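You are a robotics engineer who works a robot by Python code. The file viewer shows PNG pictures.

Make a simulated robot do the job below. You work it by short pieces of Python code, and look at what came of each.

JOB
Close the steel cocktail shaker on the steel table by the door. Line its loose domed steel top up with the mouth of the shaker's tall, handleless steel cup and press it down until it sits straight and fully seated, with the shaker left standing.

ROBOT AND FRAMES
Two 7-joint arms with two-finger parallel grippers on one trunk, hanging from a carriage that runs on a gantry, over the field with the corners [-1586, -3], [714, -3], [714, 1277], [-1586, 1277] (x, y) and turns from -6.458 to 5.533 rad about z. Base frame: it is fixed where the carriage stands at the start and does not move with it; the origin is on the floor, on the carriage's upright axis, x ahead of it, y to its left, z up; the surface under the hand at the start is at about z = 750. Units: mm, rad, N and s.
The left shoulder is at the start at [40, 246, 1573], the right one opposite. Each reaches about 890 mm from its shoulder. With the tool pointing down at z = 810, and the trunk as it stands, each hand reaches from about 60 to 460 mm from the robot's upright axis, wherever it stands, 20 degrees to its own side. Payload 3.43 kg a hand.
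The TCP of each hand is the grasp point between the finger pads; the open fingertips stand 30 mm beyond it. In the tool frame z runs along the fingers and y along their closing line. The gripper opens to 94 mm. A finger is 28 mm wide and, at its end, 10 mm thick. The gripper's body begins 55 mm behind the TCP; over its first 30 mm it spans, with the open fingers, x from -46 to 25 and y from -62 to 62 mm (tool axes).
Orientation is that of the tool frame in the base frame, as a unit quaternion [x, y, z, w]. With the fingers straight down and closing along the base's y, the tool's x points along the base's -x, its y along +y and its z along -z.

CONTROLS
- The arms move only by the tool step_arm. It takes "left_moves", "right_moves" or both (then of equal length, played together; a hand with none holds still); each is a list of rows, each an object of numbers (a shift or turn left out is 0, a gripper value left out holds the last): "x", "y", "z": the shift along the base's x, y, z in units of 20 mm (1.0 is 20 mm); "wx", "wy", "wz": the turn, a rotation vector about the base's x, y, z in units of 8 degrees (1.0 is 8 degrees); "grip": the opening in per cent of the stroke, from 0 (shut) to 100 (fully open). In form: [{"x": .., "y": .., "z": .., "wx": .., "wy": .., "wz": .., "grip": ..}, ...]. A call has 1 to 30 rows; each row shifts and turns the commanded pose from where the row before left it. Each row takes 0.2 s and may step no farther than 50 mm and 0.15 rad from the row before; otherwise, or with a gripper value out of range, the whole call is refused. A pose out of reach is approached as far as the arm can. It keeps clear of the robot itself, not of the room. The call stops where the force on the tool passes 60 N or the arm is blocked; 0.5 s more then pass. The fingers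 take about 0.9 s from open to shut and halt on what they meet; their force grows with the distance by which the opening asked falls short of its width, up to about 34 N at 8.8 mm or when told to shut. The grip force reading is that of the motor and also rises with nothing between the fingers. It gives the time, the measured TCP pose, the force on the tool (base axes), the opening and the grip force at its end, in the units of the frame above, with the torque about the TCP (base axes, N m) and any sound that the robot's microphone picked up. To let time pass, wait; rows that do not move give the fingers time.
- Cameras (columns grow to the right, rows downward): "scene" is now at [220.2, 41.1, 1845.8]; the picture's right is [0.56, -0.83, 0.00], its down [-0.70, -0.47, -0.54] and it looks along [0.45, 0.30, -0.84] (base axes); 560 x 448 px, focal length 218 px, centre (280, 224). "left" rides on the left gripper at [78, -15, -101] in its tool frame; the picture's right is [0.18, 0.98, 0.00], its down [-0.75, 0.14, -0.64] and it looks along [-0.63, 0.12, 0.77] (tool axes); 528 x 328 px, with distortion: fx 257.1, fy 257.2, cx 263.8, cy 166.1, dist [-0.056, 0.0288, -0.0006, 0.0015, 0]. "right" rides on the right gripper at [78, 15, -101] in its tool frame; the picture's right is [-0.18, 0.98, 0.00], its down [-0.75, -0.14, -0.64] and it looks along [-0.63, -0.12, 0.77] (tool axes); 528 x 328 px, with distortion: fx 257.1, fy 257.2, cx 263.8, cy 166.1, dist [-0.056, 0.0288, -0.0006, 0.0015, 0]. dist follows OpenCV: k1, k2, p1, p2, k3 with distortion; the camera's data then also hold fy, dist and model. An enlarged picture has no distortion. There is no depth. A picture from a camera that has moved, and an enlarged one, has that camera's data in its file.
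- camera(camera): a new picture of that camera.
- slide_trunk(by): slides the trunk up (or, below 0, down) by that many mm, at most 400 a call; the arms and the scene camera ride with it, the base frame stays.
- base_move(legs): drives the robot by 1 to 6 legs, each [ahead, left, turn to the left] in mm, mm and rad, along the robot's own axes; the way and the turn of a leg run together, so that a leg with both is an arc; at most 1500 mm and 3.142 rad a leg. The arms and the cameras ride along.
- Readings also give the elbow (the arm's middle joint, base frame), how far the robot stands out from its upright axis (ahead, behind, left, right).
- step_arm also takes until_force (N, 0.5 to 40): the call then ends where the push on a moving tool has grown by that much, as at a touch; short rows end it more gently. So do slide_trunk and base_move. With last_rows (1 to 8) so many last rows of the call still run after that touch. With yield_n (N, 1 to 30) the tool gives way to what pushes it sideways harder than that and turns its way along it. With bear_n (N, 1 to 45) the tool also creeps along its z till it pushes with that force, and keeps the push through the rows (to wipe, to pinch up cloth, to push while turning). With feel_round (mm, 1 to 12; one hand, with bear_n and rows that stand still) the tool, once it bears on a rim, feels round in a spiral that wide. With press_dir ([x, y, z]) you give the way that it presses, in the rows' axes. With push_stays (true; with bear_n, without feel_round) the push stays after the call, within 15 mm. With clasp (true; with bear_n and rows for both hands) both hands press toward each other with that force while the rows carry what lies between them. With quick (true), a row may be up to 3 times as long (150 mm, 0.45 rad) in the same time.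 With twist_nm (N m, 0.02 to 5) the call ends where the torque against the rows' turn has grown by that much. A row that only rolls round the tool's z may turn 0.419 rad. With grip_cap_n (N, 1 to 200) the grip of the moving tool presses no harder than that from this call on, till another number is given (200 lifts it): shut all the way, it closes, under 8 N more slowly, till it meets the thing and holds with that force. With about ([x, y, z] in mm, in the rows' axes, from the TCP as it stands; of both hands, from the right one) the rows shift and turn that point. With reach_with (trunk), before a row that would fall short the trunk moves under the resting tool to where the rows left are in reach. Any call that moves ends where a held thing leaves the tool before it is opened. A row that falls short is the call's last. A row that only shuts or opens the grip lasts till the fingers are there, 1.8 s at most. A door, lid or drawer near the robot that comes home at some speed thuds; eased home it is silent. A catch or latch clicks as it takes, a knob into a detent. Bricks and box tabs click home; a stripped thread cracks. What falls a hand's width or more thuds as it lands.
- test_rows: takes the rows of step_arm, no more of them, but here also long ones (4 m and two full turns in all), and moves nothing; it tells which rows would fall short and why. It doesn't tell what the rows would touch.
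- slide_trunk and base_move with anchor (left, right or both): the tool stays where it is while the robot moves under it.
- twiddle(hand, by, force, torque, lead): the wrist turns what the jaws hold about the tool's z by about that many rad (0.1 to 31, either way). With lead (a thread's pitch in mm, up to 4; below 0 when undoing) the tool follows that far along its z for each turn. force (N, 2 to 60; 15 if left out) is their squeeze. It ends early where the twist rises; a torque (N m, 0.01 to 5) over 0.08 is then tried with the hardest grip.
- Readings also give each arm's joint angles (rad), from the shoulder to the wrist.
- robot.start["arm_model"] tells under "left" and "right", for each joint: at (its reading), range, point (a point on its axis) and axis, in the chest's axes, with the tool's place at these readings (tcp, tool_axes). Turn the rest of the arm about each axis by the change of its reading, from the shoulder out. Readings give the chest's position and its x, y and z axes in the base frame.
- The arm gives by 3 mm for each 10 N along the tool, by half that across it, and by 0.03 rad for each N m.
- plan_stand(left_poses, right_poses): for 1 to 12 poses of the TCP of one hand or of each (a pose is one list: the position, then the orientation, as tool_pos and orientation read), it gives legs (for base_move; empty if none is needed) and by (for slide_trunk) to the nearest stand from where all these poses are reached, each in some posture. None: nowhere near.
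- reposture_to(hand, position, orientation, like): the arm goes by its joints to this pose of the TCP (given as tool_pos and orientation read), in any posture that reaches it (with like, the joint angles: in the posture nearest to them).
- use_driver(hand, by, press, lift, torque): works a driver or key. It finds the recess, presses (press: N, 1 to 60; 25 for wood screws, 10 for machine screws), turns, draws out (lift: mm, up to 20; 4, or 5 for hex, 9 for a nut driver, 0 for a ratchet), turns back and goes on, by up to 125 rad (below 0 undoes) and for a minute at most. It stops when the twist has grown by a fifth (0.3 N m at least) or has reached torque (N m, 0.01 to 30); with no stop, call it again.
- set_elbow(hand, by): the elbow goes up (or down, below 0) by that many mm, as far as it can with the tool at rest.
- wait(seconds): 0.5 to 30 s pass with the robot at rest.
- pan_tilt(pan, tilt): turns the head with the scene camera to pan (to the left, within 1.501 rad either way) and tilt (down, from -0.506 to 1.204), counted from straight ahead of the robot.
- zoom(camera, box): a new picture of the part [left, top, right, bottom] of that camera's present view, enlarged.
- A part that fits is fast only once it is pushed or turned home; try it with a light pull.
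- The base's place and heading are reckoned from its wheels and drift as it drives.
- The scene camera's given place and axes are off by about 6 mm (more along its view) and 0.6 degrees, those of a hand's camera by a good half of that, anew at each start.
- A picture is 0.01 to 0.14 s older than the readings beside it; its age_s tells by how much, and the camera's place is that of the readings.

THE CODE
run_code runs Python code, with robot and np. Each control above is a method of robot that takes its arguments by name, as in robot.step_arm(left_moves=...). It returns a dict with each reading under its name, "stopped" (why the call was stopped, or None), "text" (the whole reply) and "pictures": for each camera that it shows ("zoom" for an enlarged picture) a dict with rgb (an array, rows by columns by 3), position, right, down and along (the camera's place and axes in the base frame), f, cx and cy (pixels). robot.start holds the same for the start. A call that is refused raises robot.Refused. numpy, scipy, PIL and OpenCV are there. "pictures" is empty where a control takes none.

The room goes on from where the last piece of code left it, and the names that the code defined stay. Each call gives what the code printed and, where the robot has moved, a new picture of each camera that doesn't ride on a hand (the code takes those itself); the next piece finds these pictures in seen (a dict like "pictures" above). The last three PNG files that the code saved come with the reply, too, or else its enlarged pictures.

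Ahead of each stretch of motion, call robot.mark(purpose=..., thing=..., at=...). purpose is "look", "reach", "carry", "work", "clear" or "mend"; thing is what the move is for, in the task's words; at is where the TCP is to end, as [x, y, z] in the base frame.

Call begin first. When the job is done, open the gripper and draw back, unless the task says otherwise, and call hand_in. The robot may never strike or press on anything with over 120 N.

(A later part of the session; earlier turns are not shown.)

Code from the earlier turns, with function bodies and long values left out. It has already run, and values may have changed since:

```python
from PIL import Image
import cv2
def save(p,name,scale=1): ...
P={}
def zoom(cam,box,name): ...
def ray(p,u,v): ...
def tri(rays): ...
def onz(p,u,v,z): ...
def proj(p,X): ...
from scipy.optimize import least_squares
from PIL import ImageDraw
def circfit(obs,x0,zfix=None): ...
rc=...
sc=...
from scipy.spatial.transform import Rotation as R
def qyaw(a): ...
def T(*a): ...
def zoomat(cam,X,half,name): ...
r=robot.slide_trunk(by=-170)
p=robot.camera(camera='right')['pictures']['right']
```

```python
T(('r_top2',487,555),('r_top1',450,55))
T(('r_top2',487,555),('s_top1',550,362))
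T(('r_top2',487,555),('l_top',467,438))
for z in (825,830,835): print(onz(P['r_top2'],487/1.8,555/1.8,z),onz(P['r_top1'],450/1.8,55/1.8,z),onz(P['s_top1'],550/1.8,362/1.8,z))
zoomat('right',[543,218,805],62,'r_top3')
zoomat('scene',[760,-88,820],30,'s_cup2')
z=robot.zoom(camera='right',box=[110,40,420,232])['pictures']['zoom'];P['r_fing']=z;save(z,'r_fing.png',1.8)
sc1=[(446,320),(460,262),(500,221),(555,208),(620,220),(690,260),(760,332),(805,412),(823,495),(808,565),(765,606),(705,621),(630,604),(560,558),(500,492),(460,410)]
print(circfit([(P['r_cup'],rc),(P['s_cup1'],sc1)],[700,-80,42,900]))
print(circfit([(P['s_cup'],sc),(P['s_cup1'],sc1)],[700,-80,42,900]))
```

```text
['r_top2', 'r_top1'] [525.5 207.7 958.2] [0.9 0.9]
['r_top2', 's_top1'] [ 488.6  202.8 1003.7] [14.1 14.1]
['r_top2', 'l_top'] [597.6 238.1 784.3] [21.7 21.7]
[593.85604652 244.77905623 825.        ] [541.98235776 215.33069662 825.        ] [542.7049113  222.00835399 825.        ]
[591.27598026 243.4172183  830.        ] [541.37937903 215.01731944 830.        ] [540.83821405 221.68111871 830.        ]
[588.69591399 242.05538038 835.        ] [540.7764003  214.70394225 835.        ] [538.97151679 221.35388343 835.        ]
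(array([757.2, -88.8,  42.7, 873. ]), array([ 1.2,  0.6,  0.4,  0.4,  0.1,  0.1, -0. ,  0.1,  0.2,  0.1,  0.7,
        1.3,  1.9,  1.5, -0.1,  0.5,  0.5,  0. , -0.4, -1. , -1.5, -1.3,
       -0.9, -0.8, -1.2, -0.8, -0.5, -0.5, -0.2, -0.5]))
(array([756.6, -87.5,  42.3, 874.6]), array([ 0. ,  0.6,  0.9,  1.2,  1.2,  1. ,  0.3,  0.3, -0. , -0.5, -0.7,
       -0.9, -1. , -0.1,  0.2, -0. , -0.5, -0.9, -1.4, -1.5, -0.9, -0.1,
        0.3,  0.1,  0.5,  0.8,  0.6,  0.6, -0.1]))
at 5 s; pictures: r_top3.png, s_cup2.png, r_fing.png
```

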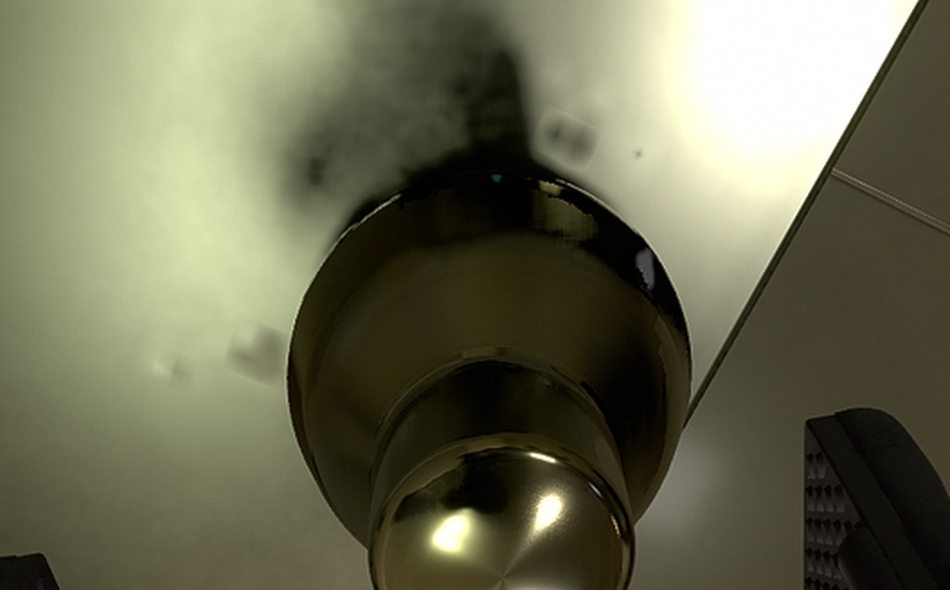

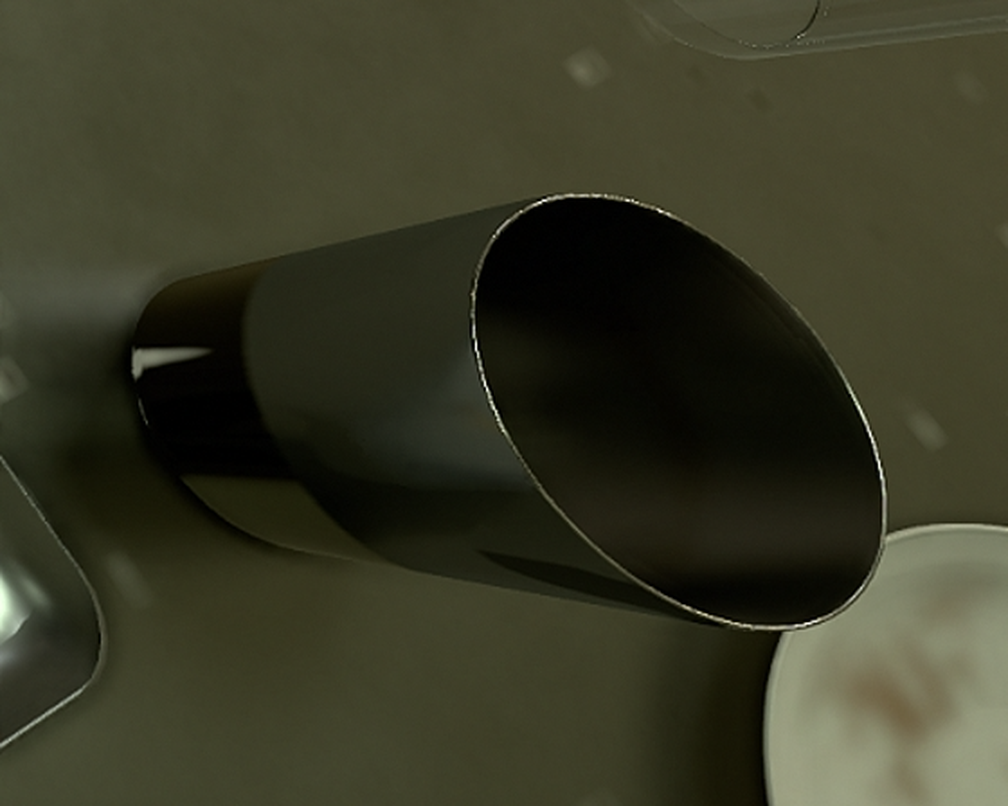

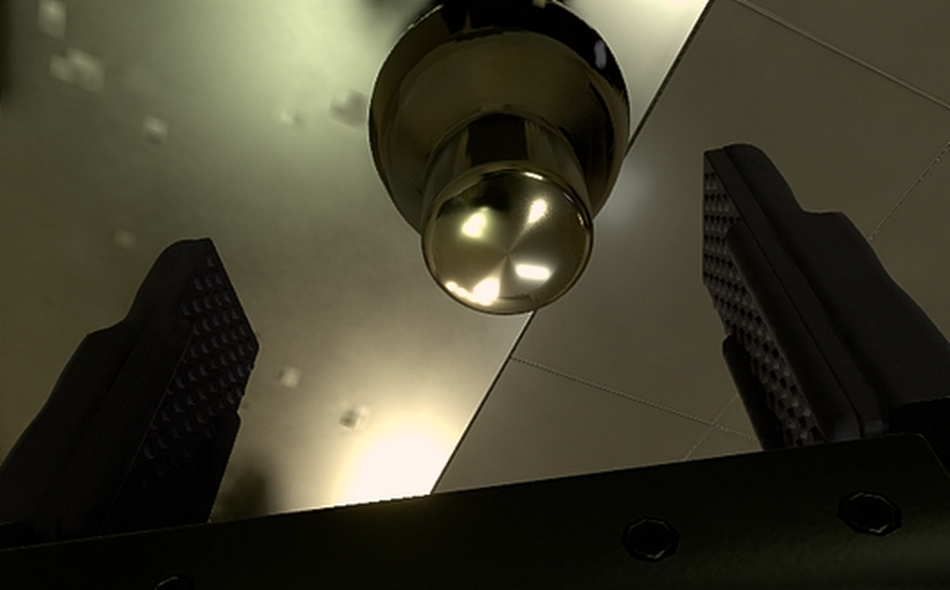

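```python
for n in ('r_top1','r_top2','r_top3','r_fing','r2'):
    print(n,{k:(np.round(v,3) if not isinstance(v,str) else v) for k,v in P[n].items() if k!='rgb'},P[n]['rgb'].shape)
def Z(n,u,v,z): 
    x=onz(P[n],u/1.8,v/1.8,z);print(n,x.round(1));return x
Z('r_top1',220,268,740);Z('r_top2',252,338,740);Z('s_top1',722,422,740);Z('r_fing',350,107,740)
Z('r_top2',617,147,740);Z('s_top1',12,415,740)
Z('r_fing',505,260,830)
zoomat('scene',[543,221,785],28,'s_top2');save(P['r2'],'r2.png',2)
```

```text
r_top1 {'position': array([ 499.4,  193.2, 1178.1]), 'right': array([-0.386,  0.922,  0.   ]), 'down': array([0.708, 0.296, 0.642]), 'along': array([ 0.592,  0.248, -0.767]), 'f': np.float64(1071.9), 'cx': np.float64(236.5), 'cy': np.float64(706.0), 'age_s': np.float64(0.022)} (328, 528, 3)
r_top2 {'position': array([ 498.6,  194.5, 1009.6]), 'right': array([-0.386,  0.923,  0.001]), 'down': array([0.708, 0.295, 0.642]), 'along': array([ 0.592,  0.248, -0.767]), 'f': np.float64(631.5), 'cx': np.float64(242.2), 'cy': np.float64(417.1), 'age_s': np.float64(0.038)} (328, 528, 3)
r_top3 {'position': array([ 498.6,  194.5, 1009.6]), 'right': array([-0.386,  0.923,  0.001]), 'down': array([0.708, 0.295, 0.642]), 'along': array([ 0.592,  0.248, -0.767]), 'f': np.float64(660.9), 'cx': np.float64(249.3), 'cy': np.float64(436.5), 'age_s': np.float64(0.038)} (328, 528, 3)
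r_fing {'position': array([ 498.6,  194.5, 1009.6]), 'right': array([-0.386,  0.923,  0.001]), 'down': array([0.708, 0.295, 0.642]), 'along': array([ 0.592,  0.248, -0.767]), 'f': np.float64(427.7), 'cx': np.float64(262.8), 'cy': np.float64(215.5), 'age_s': np.float64(0.038)} (328, 528, 3)
r2 {'position': array([ 498.6,  194.5, 1009.6]), 'right': array([-0.386,  0.923,  0.001]), 'down': array([0.708, 0.295, 0.642]), 'along': array([ 0.592,  0.248, -0.767]), 'f': np.float64(257.1), 'cx': np.float64(263.8), 'cy': np.float64(166.1), 'fy': np.float64(257.2), 'dist': array([-0.056,  0.029, -0.001,  0.002,  0.   ]), 'model': 'radial', 'age_s': np.float64(0.038)} (328, 528, 3)
r_top1 [605.  191.6 740. ]
r_top2 [605.7 192.3 740. ]
s_top1 [604.8 200.3 740. ]
r_fing [605.1 192.7 740. ]
r_top2 [536.2 252.5 740. ]
s_top1 [449.3 266.3 740. ]
r_fing [592.8 243.4 830. ]
at 5 s; pictures: s_top2.png, r2.png
```

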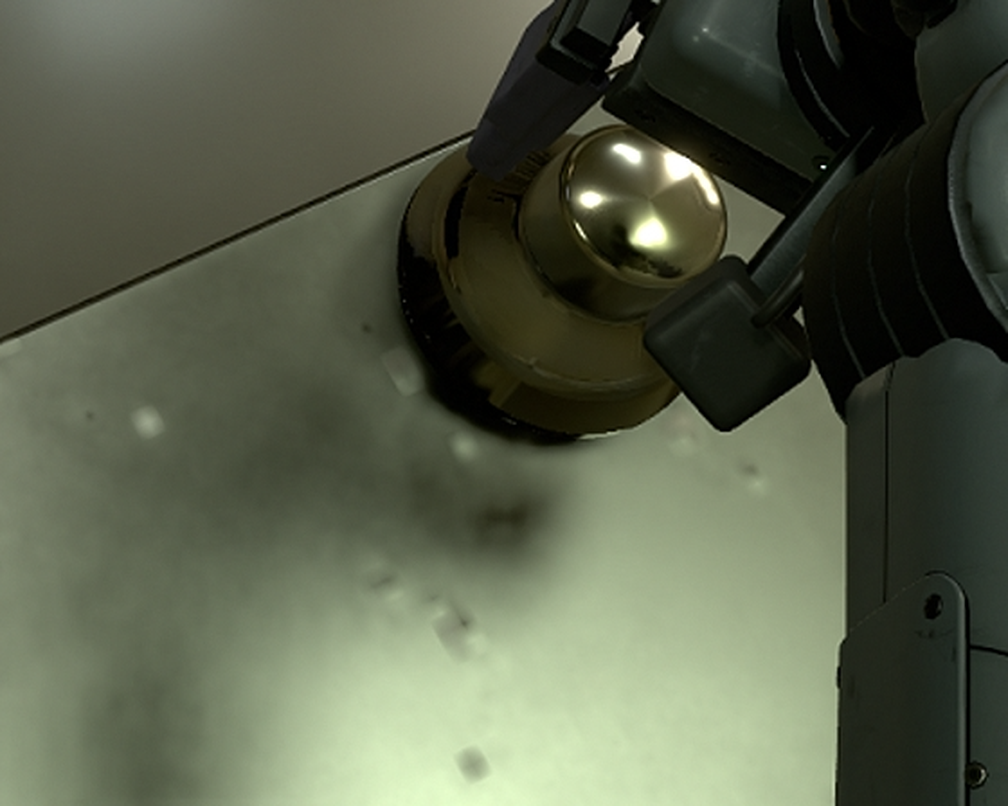

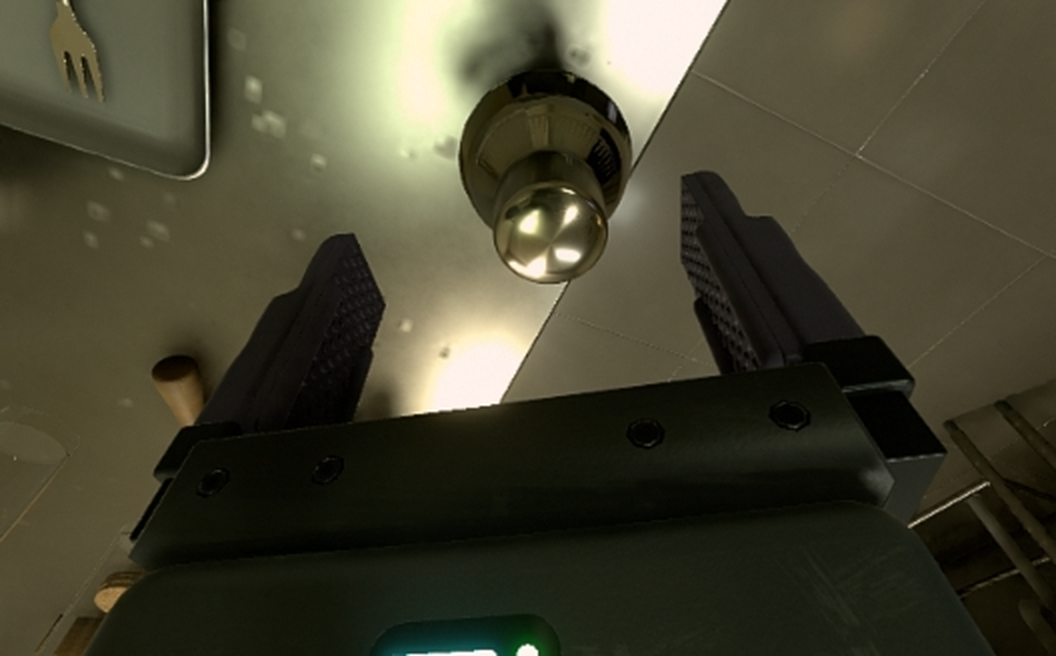

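```python
z=zoomat('right',[592,243,790],62,'r_top4')
z2=robot.zoom(camera='right',box=[110,40,420,232])['pictures']['zoom']
a=cv2.cvtColor(z2['rgb'],cv2.COLOR_RGB2GRAY).astype(np.float32)[:190,190:360];b=cv2.cvtColor(P['r_fing']['rgb'],cv2.COLOR_RGB2GRAY).astype(np.float32)[:190,190:360]
print(cv2.phaseCorrelate(a,b))
def circ(c,r,z,n=90):
    t=np.linspace(0,2*np.pi,n);return np.c_[c[0]+r*np.cos(t),c[1]+r*np.sin(t),np.full(n,z)]
def overlay(name,curves,out,s=1.8,gamma=0.6):
    p=P[name];im=Image.fromarray((255*(p['rgb']/255.)**gamma).astype(np.uint8));im=im.resize((int(im.width*s),int(im.height*s)),Image.LANCZOS)
    d=ImageDraw.Draw(im)
    for i,X in enumerate(curves):
        col=['red','cyan','yellow','magenta','lime','orange'][i%6]
        for u,v in proj(p,X)*s: d.ellipse([u-1,v-1,u+1,v+1],fill=col)
    im.save(out)
overlay('r_top4',[],'r_top4.png')
# finger corners as the model has them
Rt=R.from_quat(r['right_orientation']).as_matrix();t0=np.array(r['right_tool_pos'])
F=np.array([[sx*14,sy*47.1,30] for sx in(-1,0,1) for sy in(-1,1)])@Rt.T+t0
c=(592,243.4)
overlay('r_fing',[F,circ(c,22,823),circ(c,44,753),circ(c,22,795)],'o.png')
```

```text
((0.0017080296715477061, 0.0009584174608221474), 0.9906227292079065)
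at 5 s; pictures: r_top4.png, o.png
```

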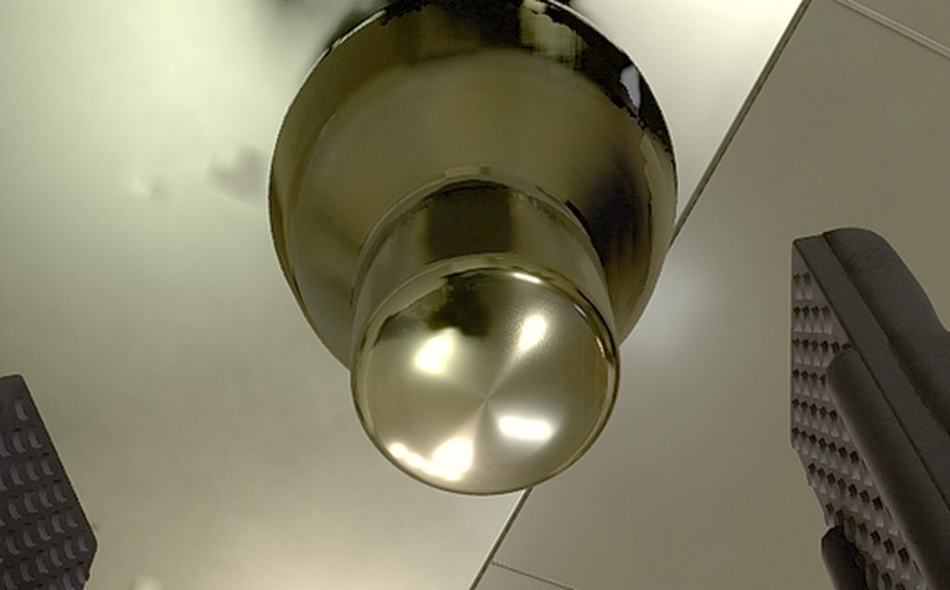

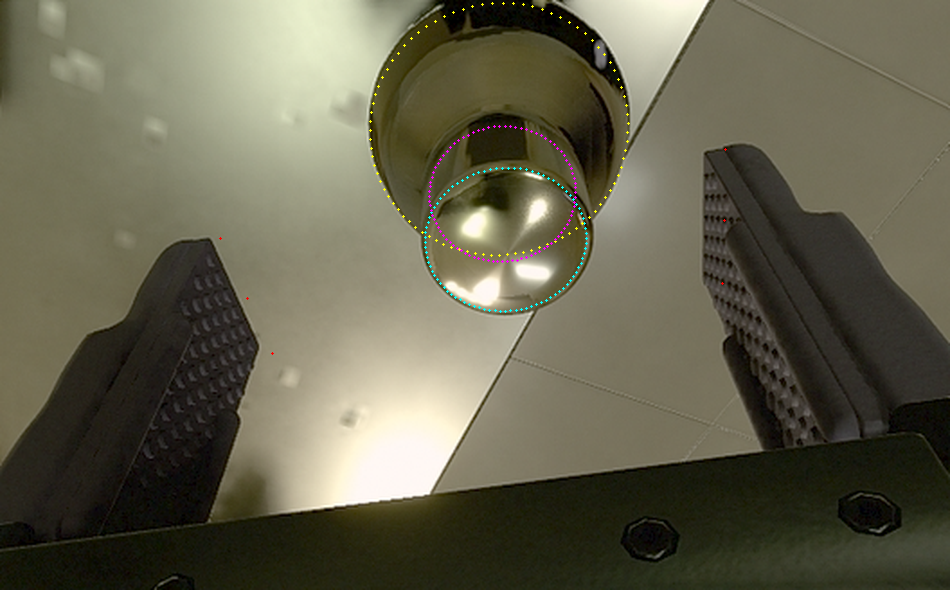

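```python
p=P['r_fing']
Rc=np.c_[p['right'],p['down'],p['along']]
Rct=Rt.T@Rc; pct=Rt.T@(p['position']-t0);print(pct,Rct.round(3))
Ft=np.array([[14,-47.1,30],[-14,-47.1,30],[14,47.1,30],[-14,47.1,30]])
Fo=np.array([(210,239),(259,348),(704,151),(703,282)])/1.8
def resf(x):
    Rn=Rct@R.from_rotvec(x[3:6]).as_matrix();pn=pct+Rct@x[:3]
    Fx=Ft*np.array([1+x[6]/14,1+x[7]/47,1])+[0,0,x[8]]
    X=(Fx-pn)@Rn
    uv=np.c_[p['cx']+p['f']*X[:,0]/X[:,2],p['cy']+p['f']*X[:,1]/X[:,2]]
    return np.r_[((uv-Fo)/0.8).ravel(),x[:3]/2.2,x[3:6]/0.004,x[6:9]/0.5]
s=least_squares(resf,np.zeros(9));CAL=s.x;print(s.x.round(4),s.fun.round(2))
def cal(p):
    q=dict(p);Rc=np.c_[p['right'],p['down'],p['along']]
    q['position']=p['position']+Rc@CAL[:3];Rn=Rc@R.from_rotvec(CAL[3:6]).as_matrix()
    q['right'],q['down'],q['along']=Rn.T;return q
for n in ('r_top1','r_top2','r_top4','r_fing','r_cup','r_mid'):P[n+'c']=cal(P[n])
Z('r_top1c',220,268,740);Z('r_top2c',252,338,740);Z('s_top1',722,422,740)
T(('r_top1c',220,268),('r_top2c',252,338))
T(('r_top4c',486,400),('s_top2',650,203))
for z in (826,830,834): Z('r_top4c',486,400,z)
kn=[(351,385),(360,427),(390,466),(435,489),(485,496),(540,486),(585,455),(612,415),(621,370)]
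for z in (818,822,826): print(z,circfit([(P['r_top4c'],kn)],[592,243,22],z))
rg=[(282,355),(290,300),(315,250),(350,213),(388,186),(540,179),(590,202),(630,245),(658,300),(667,350),(664,395),(287,400)]
for z in (746,750,755,760): print(z,circfit([(P['r_top2c'],rg)],[592,243,44],z))
kb=[(362,252),(385,213),(425,182),(475,167),(530,178),(575,213),(598,250)]
for z in (785,790,795): print(z,circfit([(P['r_top4c'],kb)],[592,243,22],z))
```

```text
[  76.18459685   13.39392411 -100.9       ] [[-0.185 -0.753 -0.631]
 [ 0.983 -0.142 -0.118]
 [-0.001 -0.642  0.767]]
[ 2.9131e+00  4.6150e-01 -1.6377e+00 -1.0000e-04  1.5000e-03 -1.0000e-03
 -3.1700e-01 -2.0120e-01  8.0300e-02] [-0.59 -0.71  0.64  0.93  0.05  0.66  0.15 -0.85  1.32  0.21 -0.74 -0.04
  0.37 -0.26 -0.63 -0.4   0.16]
r_top1c [603.6 194.4 740. ]
r_top2c [604.6 195.  740. ]
s_top1 [604.8 200.3 740. ]
['r_top1c', 'r_top2c'] [602.2 194.8 746. ] [0.3 0.3]
['r_top4c', 's_top2'] [591.3 247.1 827.3] [0.1 0.1]
r_top4c [591.9 247.5 826. ]
r_top4c [589.8 246.4 830. ]
r_top4c [587.8 245.3 834. ]
818 (array([593.3, 248.2,  24.5]), array([-0.2,  0.1,  0.2, -0.1, -0.2,  0.2, -0.1, -0. ,  0.1]))
822 (array([591.3, 247.2,  23.9]), array([-0.2,  0.1,  0.2, -0.1, -0.2,  0.2, -0. , -0. ,  0.1]))
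826 (array([589.3, 246.1,  23.4]), array([-0.2,  0.1,  0.2, -0.1, -0.2,  0.2, -0. , -0. ,  0.1]))
746 (array([590.7, 246.5,  45.7]), array([-0.2,  0.2,  0.3,  0.1,  0.4, -0.4,  0.1, -0.4, -0.2,  0.1,  0.5,
       -0.4]))
750 (array([589.3, 245.7,  45. ]), array([-0.2,  0.2,  0.3,  0.1,  0.4, -0.4,  0.1, -0.4, -0.2,  0.1,  0.5,
       -0.4]))
755 (array([587.5, 244.8,  44.2]), array([-0.2,  0.2,  0.3,  0.1,  0.4, -0.4,  0.1, -0.4, -0.2,  0.1,  0.5,
       -0.4]))
760 (array([585.7, 243.8,  43.3]), array([-0.2,  0.2,  0.3,  0.1,  0.4, -0.4,  0.1, -0.4, -0.2,  0.1,  0.5,
       -0.4]))
785 (array([590.7, 247. ,  24.5]), array([ 0. , -0.1, -0.1,  0.3, -0. , -0.4,  0.2]))
790 (array([588.7, 245.9,  23.9]), array([ 0. , -0.1, -0.1,  0.3, -0. , -0.3,  0.2]))
795 (array([586.6, 244.8,  23.4]), array([ 0. , -0.1, -0.1,  0.3, -0. , -0.3,  0.2]))
at 5 s; pictures: none, as the robot has not moved
```

```python
PCT=pct+Rct@CAL[:3];RCT=Rct@R.from_rotvec(CAL[3:6]).as_matrix()
def rows_from(pts,start,grips=None):
    out=[];prev=np.array(start,float)
    for i,q in enumerate(pts):
        d=(np.array(q)-prev)/20;prev=np.array(q,float)
        row=dict(x=float(d[0]),y=float(d[1]),z=float(d[2]))
        if grips is not None and grips[i] is not None: row['grip']=float(grips[i])
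        out.append(row)
    return out
def ss(t): t=np.clip(t,0,1);return t*t*(3-2*t)
cur=np.array(r['right_tool_pos']);goal=np.array([590,246.3,820.5])
n=7;pts=[]
for i in range(1,n+1):
    t=i/n;q=cur+(goal-cur)*np.array([ss(t/0.65),ss(t/0.65),ss(t)]);pts.append(q)
rows=rows_from(pts,cur,[None,None,90,82,75,None,None])
print(robot.test_rows(right_moves=rows+rows_from([[600,230,985],[757,-88,985],[757,-88,935]],goal))['text'])
robot.mark(purpose='reach',thing="shaker's domed steel top",at=goal.tolist())
r=robot.step_arm(right_moves=rows)
def show(r):
    print({k:r[k] for k in r if k.startswith('right') or k in('stopped','time')})
    print('\n'.join(l for l in r['text'].split('\n') if not l.startswith(('left','right','time','trunk','robot x','stands','chest','head'))))
show(r)
z=robot.zoom(camera='right',box=[110,40,420,232])['pictures']['zoom'];P['r_g0']=z;overlay('r_g0',[],'r_g0.png')
```

```text
right hand would fall short: row 5, 6, 7 (row 5: the arm is stretched; short by 11.0 mm and 0.0 rad; another posture of the arm reaches the last pose; with reach_with the robot looks for a place from which the rows are in reach)
{'stopped': None, 'time': 6.2, 'right_tool_pos': [589.4, 244.6, 846.2], 'right_orientation': [-0.287, 0.958, 0.002, 0.0], 'right_force': [-0.6, -0.2, 0.2], 'right_wrist_torque': [0.0, 0.01, -0.03], 'right_gripper_width': 70.8, 'right_gripper_force': 0.1, 'right_joint angles': [0.897, -0.166, -0.127, 0.222, -0.002, -1.126, 0.209], 'right_elbow': [368.8, 21.2, 1219.6], 'right hand out of reach, approached as far as the arm can': 'row 5 (row 5: the arm is stretched; short by 11.0 mm and 0.0 rad)', "right joints allow a turn about the tool's z of": [2.967, -3.316]}
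at 6 s; pictures: scene, r_g0.png
```

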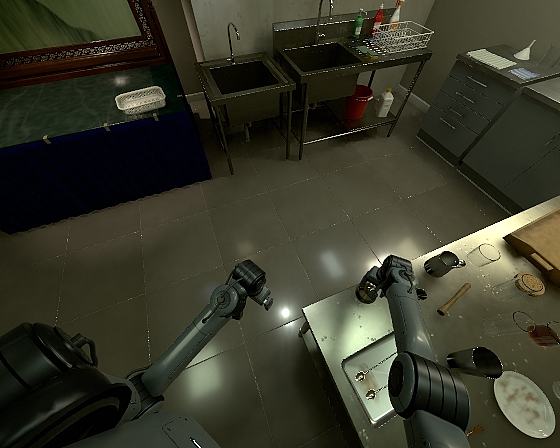

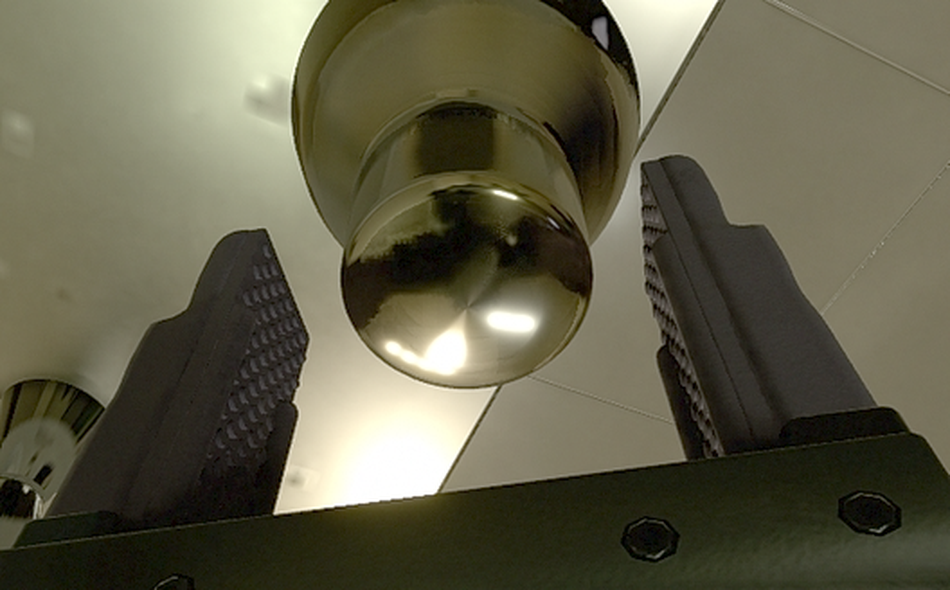

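```python
def tcal(p,r):
    q=dict(p);Rc=np.c_[p['right'],p['down'],p['along']]
    Rn=Rc@R.from_rotvec(CAL[3:6]).as_matrix();Rt_=Rn@RCT.T
    q['position']=np.array(r['right_tool_pos'])+Rt_@PCT
    q['right'],q['down'],q['along']=Rn.T;q['Rt']=Rt_;q['t']=np.array(r['right_tool_pos']);return q
P['r_g0c']=tcal(P['r_g0'],r);print(P['r_g0c']['position'],cal(P['r_g0'])['position'])
T(('r_g0c',468,308),('r_top4c',486,400))
kn2=[(341,280),(350,320),(380,358),(420,380),(470,389),(520,378),(560,352),(585,315),(594,272)]
print(circfit([(P['r_g0c'],kn2),(P['r_top4c'],kn)],[592,243,22,822]))
kb2=[(360,155),(385,118),(420,97),(460,89),(510,100),(550,125),(572,160)]
print(circfit([(P['r_g0c'],kb2),(P['r_top4c'],kb)],[592,243,22,790]))
rg2=[(326,0),(303,42),(293,85),(291,120),(606,0),(625,35),(637,80),(640,115)]
print(circfit([(P['r_g0c'],rg2),(P['r_top2c'],rg)],[592,243,44,750]))
```

```text
[516.75668049 215.86854814 948.61007405] [517.53280475 215.30995117 948.26529367]
['r_g0c', 'r_top4c'] [586.1 244.6 837.3] [0.2 0.2]
(array([587.2, 245. ,  22.8, 830.5]), array([-0.1, -0.1, -0. , -0. ,  0.3,  0. , -0.2, -0.3,  0.2, -0.1,  0.2,
        0.2, -0.2, -0.2,  0.1, -0.1, -0. ,  0.1]))
(array([582.3, 242.4,  22.4, 806.2]), array([-0. ,  0.1, -0. , -0.1, -0.4,  0.1,  0.2, -0.1, -0.1,  0. ,  0.4,
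        0.1, -0.3,  0.1]))
(array([586.2, 244.2,  43.6, 758.2]), array([ 0.1, -0.1, -0.3,  0.1,  0.5,  0.1, -0.2,  0. , -0.1,  0.2,  0.3,
        0.1,  0.4, -0.5, -0. , -0.5, -0.3,  0. ,  0.5, -0.3]))
at 6 s; pictures: none, as the robot has not moved
```

```python
robot.mark(purpose='reach',thing="shaker's domed steel top",at=[589,245,828])
r=robot.slide_trunk(by=-18);show(r)
P['r_g1']=tcal(robot.zoom(camera='right',box=[110,40,420,232])['pictures']['zoom'],r);overlay('r_g1',[circ((586.5,244.7),22.9,830.5),circ((586.5,244.7),43.6,758)],'r_g1.png')
```

```text
{'stopped': None, 'time': 7.1, 'right_tool_pos': [590.9, 244.7, 830.7], 'right_orientation': [-0.287, 0.958, 0.002, 0.0], 'right_force': [0.0, 0.0, 0.5], 'right_wrist_torque': [-0.03, 0.0, 0.03], 'right_gripper_width': 70.8, 'right_gripper_force': 0.1, 'right_joint angles': [0.901, -0.168, -0.122, 0.216, 0.009, -1.126, 0.201], 'right_elbow': [369.6, 23.7, 1200.5]}
at 7 s; pictures: scene, r_g1.png
```

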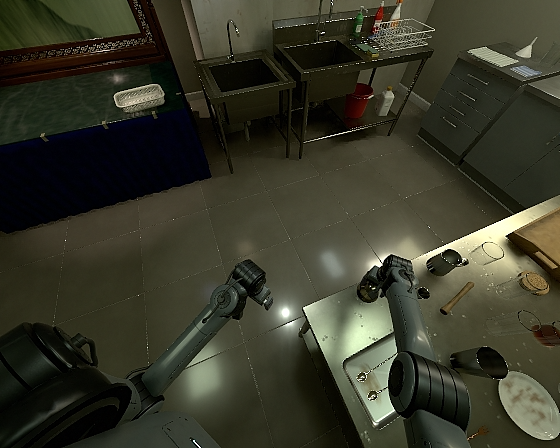

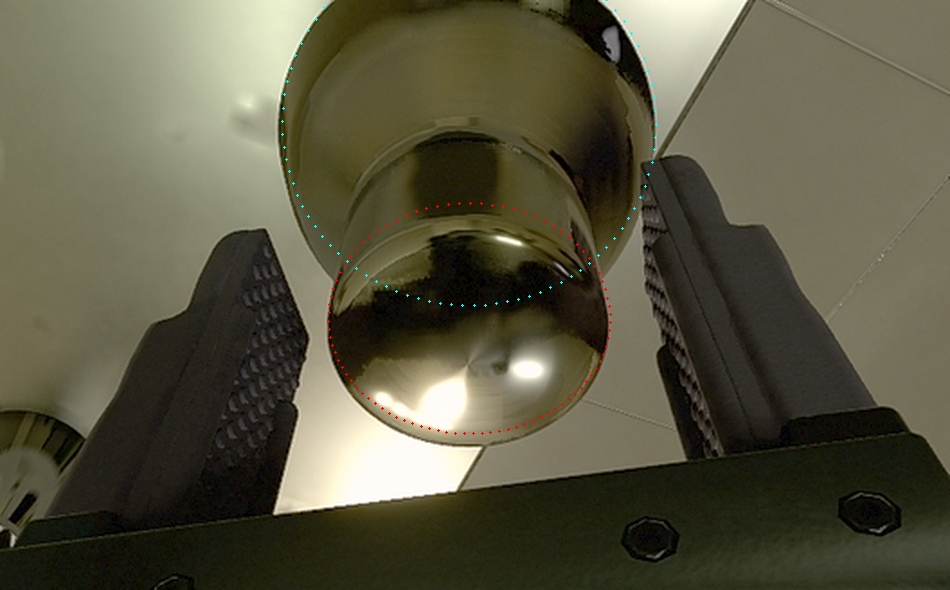

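```python
robot.mark(purpose='reach',thing="shaker's domed steel top",at=[589,244,830])
r=robot.step_arm(right_moves=[dict(x=-0.06,y=-0.03,grip=0)]+[dict(grip=0)]*4);show(r)
P['r_g2']=tcal(robot.zoom(camera='right',box=[110,20,440,225])['pictures']['zoom'],r);overlay('r_g2',[],'r_g2.png')
zoomat('scene',[760,-88,820],30,'s_cup3');overlay('s_cup3',[circ((757,-88),42.5,874)],'s_cup3.png')
```

```text
{'stopped': None, 'time': 8.3, 'right_tool_pos': [589.6, 243.6, 830.5], 'right_orientation': [-0.286, 0.958, 0.001, 0.001], 'right_force': [-0.1, -0.3, 2.7], 'right_mean force': [0.09, -0.13, 2.68], 'right_wrist_torque': [-0.03, -0.02, -0.01], 'right_gripper_width': 46.2, 'right_gripper_force': 34.3, 'right_joint angles': [0.871, -0.166, -0.129, 0.276, 0.017, -1.157, 0.195], 'right_elbow': [365.2, 17.4, 1194.3], "right joints allow a turn about the tool's z of": [2.967, -3.491]}
at 8 s; pictures: scene, r_g2.png, s_cup3.png
```

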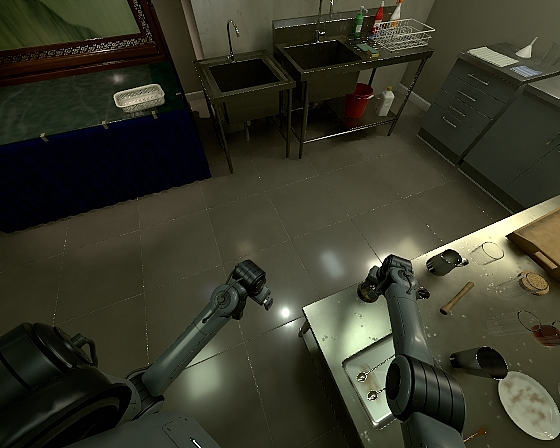

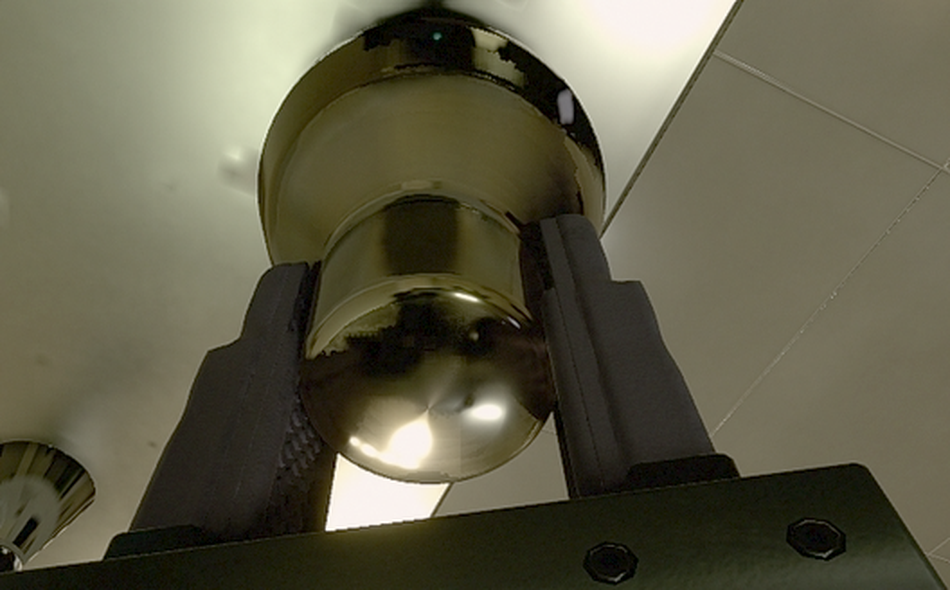

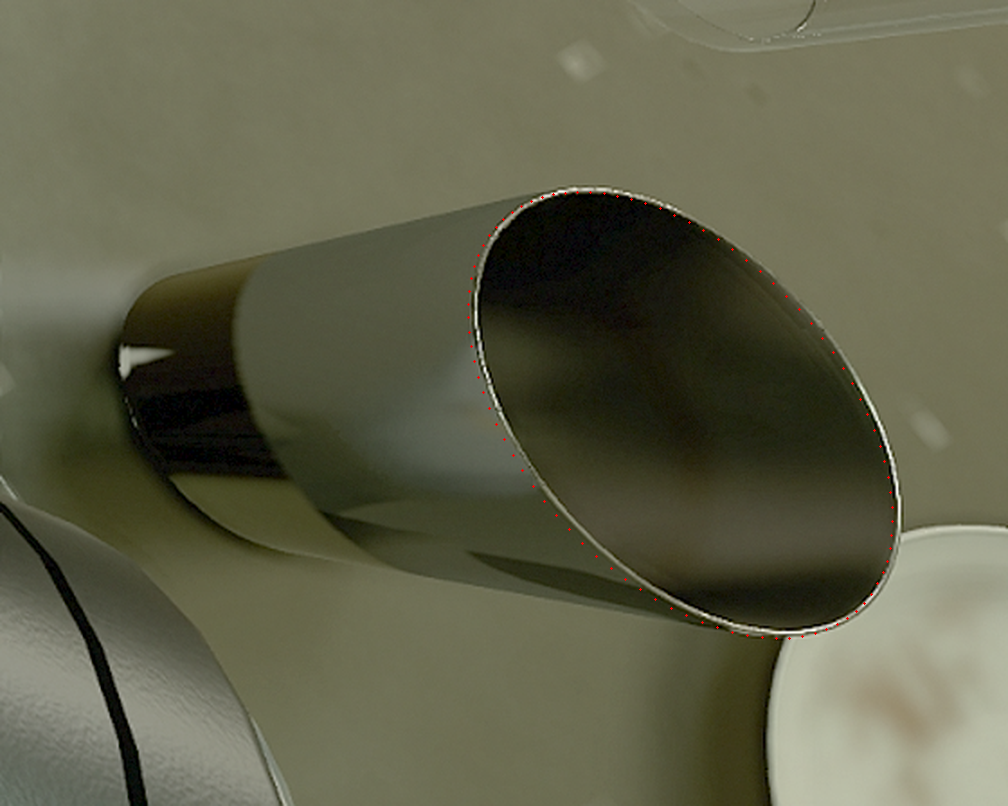

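```python
cur=np.array(r['right_tool_pos']);goal=np.array([727,-29,1003.])
n=14;pts=[]
for i in range(1,n+1):
    t=i/n;h=ss((t-0.12)/0.88);pts.append(cur+(goal-cur)*np.array([h,h,ss(t/0.6)]))
rows=rows_from(pts,cur)
tt=robot.test_rows(right_moves=rows+rows_from([[757,-88,975],[757,-88,935]],goal))['text'];print(tt)
if 'fall short' not in tt:
    robot.mark(purpose='carry',thing="shaker's domed steel top",at=[757,-88,970])
    r=robot.step_arm(right_moves=rows);show(r)
    P['r_c1']=tcal(robot.zoom(camera='right',box=[110,0,370,161])['pictures']['zoom'],r);overlay('r_c1',[circ((757,-88),42.5,874)],'r_c1.png')
    zoomat('scene',[742,-60,905],40,'s_c1');overlay('s_c1',[],'s_c1.png')
    P['r_g3']=tcal(robot.zoom(camera='right',box=[110,20,440,225])['pictures']['zoom'],r);overlay('r_g3',[],'r_g3.png')
```

```text
every row is in reach
{'stopped': None, 'time': 12.8, 'right_tool_pos': [725.9, -28.7, 1002.2], 'right_orientation': [-0.287, 0.958, 0.002, 0.002], 'right_force': [0.1, 0.1, -0.6], 'right_wrist_torque': [-0.03, 0.02, 0.02], 'right_gripper_width': 46.2, 'right_gripper_force': 33.2, 'right_joint angles': [1.482, 0.703, -1.85, 0.937, -1.253, 0.141, 1.84], 'right_elbow': [504.7, -196.1, 1348.7], "right joints allow a turn about the tool's z of": [1.222, -5.236]}
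at 13 s; pictures: scene, r_c1.png, s_c1.png, r_g3.png
```

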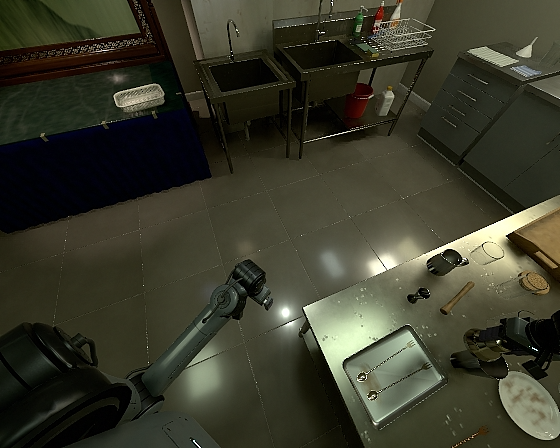

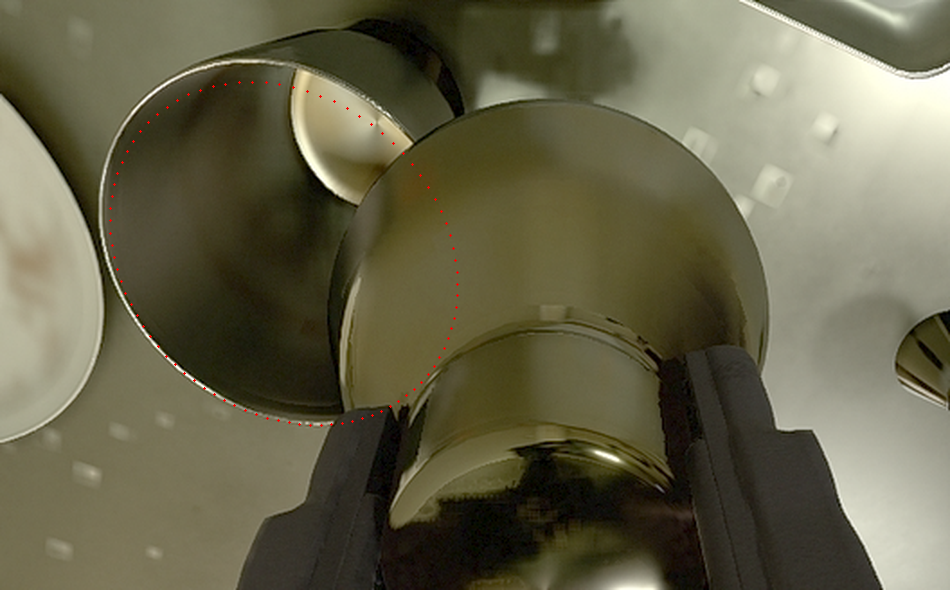

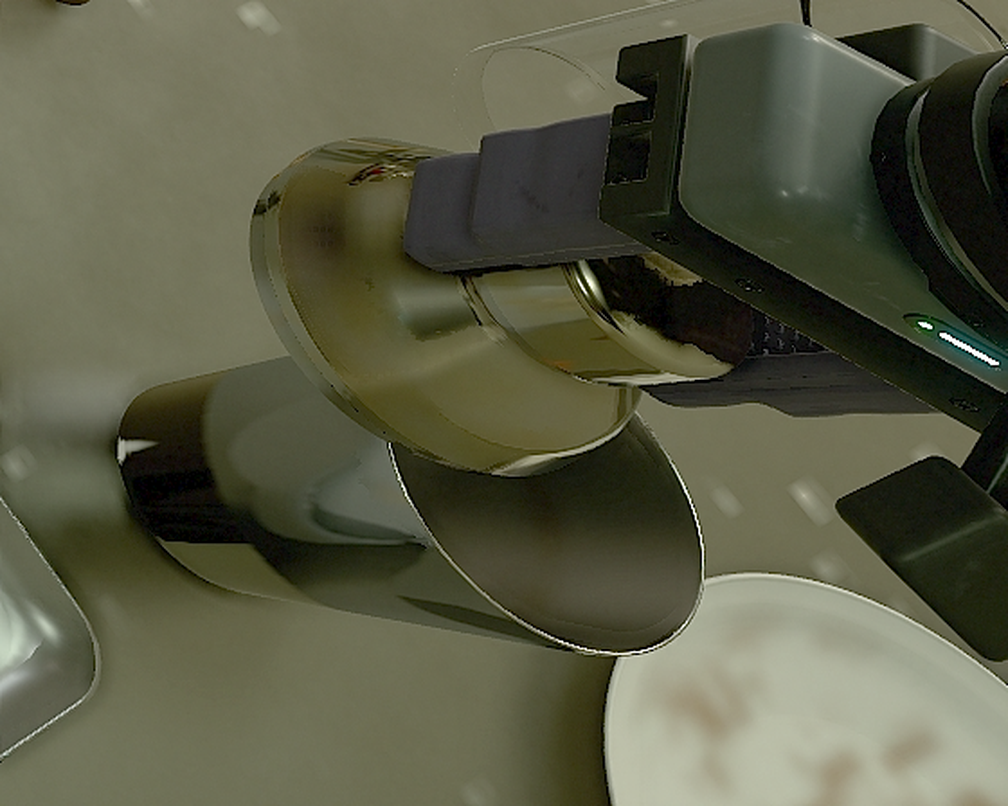

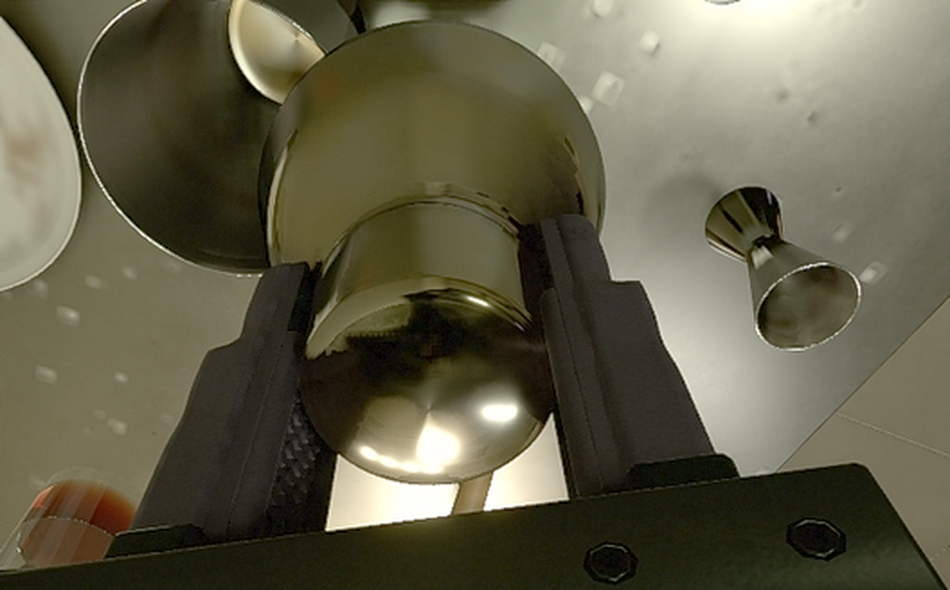

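```python
zoomat('scene',[722,-28,938],19,'s_c2');overlay('s_c2',[],'s_c2.png')
from scipy.ndimage import map_coordinates,gaussian_filter
def refine(name,c,rad,z,mode='ridge',w=3,n=120):
    p=P[name];g=gaussian_filter(p['rgb'].astype(float).mean(2),0.6);out=[]
    for t in np.linspace(0,2*np.pi,n,endpoint=False):
        rr=rad+np.linspace(-w,w,61)
        uv=proj(p,np.c_[c[0]+rr*np.cos(t),c[1]+rr*np.sin(t),np.full(61,z)])
        if uv.min()<1 or uv[:,0].max()>g.shape[1]-2 or uv[:,1].max()>g.shape[0]-2: continue
        s=map_coordinates(g,[uv[:,1]-.5,uv[:,0]-.5],order=3)
        if mode=='edge': s=np.abs(np.gradient(s))*10
        i=s.argmax()
        if 4<i<56: out.append((*(uv[i]*1.8),s[i]-max(s[0],s[-1]),t))
    return np.array(out)
rim=[(101,215),(108,160),(135,108),(180,75),(245,61),(310,70),(365,98),(410,138),(110,275),(140,330),(190,383),(250,412),(320,424)]
for z in (868,874,880,886): print(z,circfit([(P['r_c1'],rim)],[757,-88,43],z))
x=circfit([(P['r_c1'],rim)],[757,-88,43],880)[0]
e=refine('r_c1',x[:2],x[2],880);e=e[e[:,2]>40];print(len(e));RIM1=e[:,:2]
print(circfit([(P['r_c1'],RIM1)],[757,-88,43],880))
print(circfit([(P['r_c1'],rim),(P['r_cupc'],rc)],[757,-88,43,880]))
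ring=[(329,310),(337,250),(360,202),(400,156),(450,121),(500,104),(550,99),(600,106),(660,130),(710,170),(748,225),(767,285),(769,330)]
for z in (915,920,925,930,935): print(z,circfit([(P['r_c1'],ring)],[726,-29,43],z))
kn3=[(302,395),(315,430),(345,458),(385,477),(435,484),(485,475),(525,450),(550,415)]
for z in (995,998,1001,1004): print(z,circfit([(P['r_g3'],kn3)],[726,-29,23],z))
```

```text
868 (array([757.7, -89.5,  45.8]), array([-0.5, -0.4,  0. , -0. , -0.1,  0.2,  0.1,  0.1,  0.3,  0.2,  0.8,
       -0.3, -0.5]))
874 (array([755.1, -88.7,  44.6]), array([-0.5, -0.4,  0. , -0. , -0.1,  0.2,  0.1,  0.1,  0.3,  0.2,  0.8,
       -0.3, -0.4]))
880 (array([752.4, -87.8,  43.5]), array([-0.4, -0.4,  0. , -0. , -0.1,  0.2,  0.1,  0.1,  0.3,  0.2,  0.7,
       -0.3, -0.4]))
886 (array([749.7, -87. ,  42.3]), array([-0.4, -0.4,  0. , -0. , -0.1,  0.2,  0.1,  0.1,  0.3,  0.2,  0.7,
       -0.3, -0.4]))
48
(array([752.1, -87.7,  43.2]), array([ 0. ,  0.3,  0.1, -0.1, -0.1, -0. ,  0. , -0.1, -0.1, -0.1, -0.1,
       -0. , -0. , -0. , -0. ,  0. ,  0. , -0.1,  0. , -0. ,  0.1, -0. ,
        0. ,  0. , -0.1,  0. , -0. , -0. , -0. ,  0.1,  0.1,  0.1,  0.1,
        0.1,  0.1,  0. ,  0. ,  0. ,  0. ,  0. ,  0.1,  0.1, -0. , -0. ,
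       -0.1, -0.1, -0.1, -0.1]))
(array([749.9, -87. ,  42.2, 885. ]), array([ 0.1,  0. ,  0.3,  0.2, -0. ,  0.2,  0.1, -0. ,  0.9,  0.9,  1.4,
        0.3,  0.1, -0.7, -0.8, -0.5,  0. ,  0.1,  0.4,  0.3,  0.2, -0.1,
       -0.8, -0.8, -0.6, -0.3, -0.7]))
915 (array([731.7, -27. ,  47.3]), array([-0.1,  0.1, -0.1, -0.2,  0.1,  0.1,  0.1,  0. , -0. , -0.1, -0.1,
        0. ,  0.1]))
920 (array([729.7, -27.8,  46.1]), array([-0.1,  0.1, -0.1, -0.2,  0.1,  0.1,  0.1,  0. , -0. , -0.1, -0.1,
        0. ,  0.1]))
925 (array([727.6, -28.6,  44.8]), array([-0.1,  0.1, -0.1, -0.2,  0.1,  0.1,  0.1,  0. , -0. , -0.1, -0.1,
        0. ,  0.1]))
930 (array([725.5, -29.4,  43.6]), array([-0. ,  0.1, -0.1, -0.2,  0.1,  0.1,  0.1,  0. , -0. , -0.1, -0.1,
        0. ,  0.1]))
935 (array([723.4, -30.2,  42.3]), array([-0. ,  0.1, -0.1, -0.2,  0.1,  0.1,  0.1,  0. , -0. , -0.1, -0.1,
        0. ,  0.1]))
995 (array([732.6, -26.6,  24.4]), array([-0. ,  0.2, -0.1, -0.2,  0. ,  0.2, -0. , -0.1]))
998 (array([730.4, -27.4,  23.8]), array([-0. ,  0.2, -0.1, -0.2,  0. ,  0.2, -0. , -0.1]))
1001 (array([728.2, -28.3,  23.1]), array([-0. ,  0.2, -0.1, -0.2,  0. ,  0.2, -0. , -0.1]))
1004 (array([726. , -29.1,  22.4]), array([-0. ,  0.2, -0.1, -0.1,  0. ,  0.2, -0. , -0.1]))
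at 13 s; pictures: s_c2.png
```

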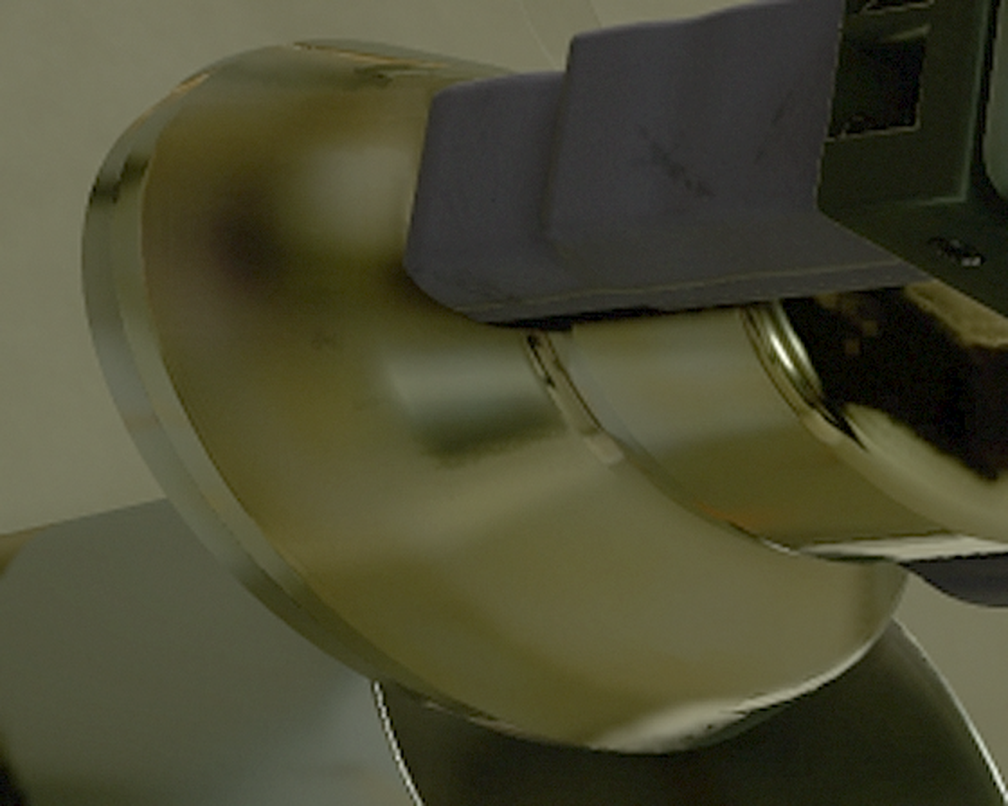

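```python
e=refine('s_cup3',(758,-87.5),42.3,874);e=e[e[:,2]>15];print(len(e))
for z in (874,880,886):
    x,f=circfit([(P['s_cup3'],e[:,:2])],[757,-88,43],z);print(z,x,f.std())
e=refine('s_c1',(758,-87.5),42.3,874);e=e[e[:,2]>40];e=e[e[:,1]>480];print(len(e))
for z in (874,880,886):
    x,f=circfit([(P['s_c1'],e[:,:2])],[757,-88,43],z);print(z,x,f.std())
fl=[(113,250),(116,190),(140,125),(200,75),(260,48),(310,39),(124,325),(160,425),(215,520),(280,590),(520,735),(580,748),(640,754)]
pl=[(81,260),(86,200),(100,165),(88,330),(112,410),(160,495),(220,570),(300,640),(370,680)]
up=[(142,230),(147,170),(150,305),(180,400),(235,495),(310,585),(390,655),(480,710)]
for z in (925,930,935):print('flange',z,circfit([(P['s_c2'],fl)],[726,-29,43],z))
for z in (915,920,925):print('plug',z,circfit([(P['s_c2'],pl)],[726,-29,43],z))
for z in (930,935):print('up',z,circfit([(P['s_c2'],up)],[726,-29,43],z))
```

```text
92
874 [759.1 -88.1  42.3] 0.1560378995210988
880 [754.6 -86.2  42. ] 0.1560378995210988
886 [750.  -84.3  41.7] 0.15568541665905147
39
874 [759.2 -87.8  42.4] 0.0891187035742706
880 [754.6 -86.   42.1] 0.08770580193070293
886 [750.  -84.1  41.8] 0.08770580193070293
flange 925 (array([727.4, -27. ,  43.2]), array([-0.2,  0. ,  0.1, -0.6, -0.1,  0.6, -0.2,  0.1,  0.6,  0.1, -0.4,
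       -0.3,  0.3]))
flange 930 (array([723.6, -25.8,  42.9]), array([-0.2,  0. ,  0.1, -0.6, -0.1,  0.6, -0.2,  0.1,  0.6,  0.1, -0.4,
       -0.3,  0.3]))
flange 935 (array([719.7, -24.5,  42.6]), array([-0.2,  0. ,  0.1, -0.6, -0.1,  0.6, -0.2,  0.1,  0.6,  0.1, -0.4,
       -0.3,  0.3]))
plug 915 (array([725.5, -26.8,  39.5]), array([-0.3,  0.1,  0.2, -0.3,  0.1,  0.1,  0.2,  0.2, -0.3]))
plug 920 (array([721.7, -25.5,  39.2]), array([-0.3,  0.1,  0.2, -0.3,  0.1,  0.1,  0.2,  0.2, -0.3]))
plug 925 (array([718. , -24.3,  38.9]), array([-0.3,  0.1,  0.2, -0.3,  0.1,  0.1,  0.2,  0.2, -0.3]))
up 930 (array([728.6, -27.4,  43.7]), array([-0.1,  0.1, -0.1,  0.1,  0. , -0. ,  0. , -0. ]))
up 935 (array([724.7, -26.1,  43.4]), array([-0.1,  0.1, -0.1,  0.1,  0. , -0. ,  0. , -0. ]))
at 13 s; pictures: none, as the robot has not moved
```

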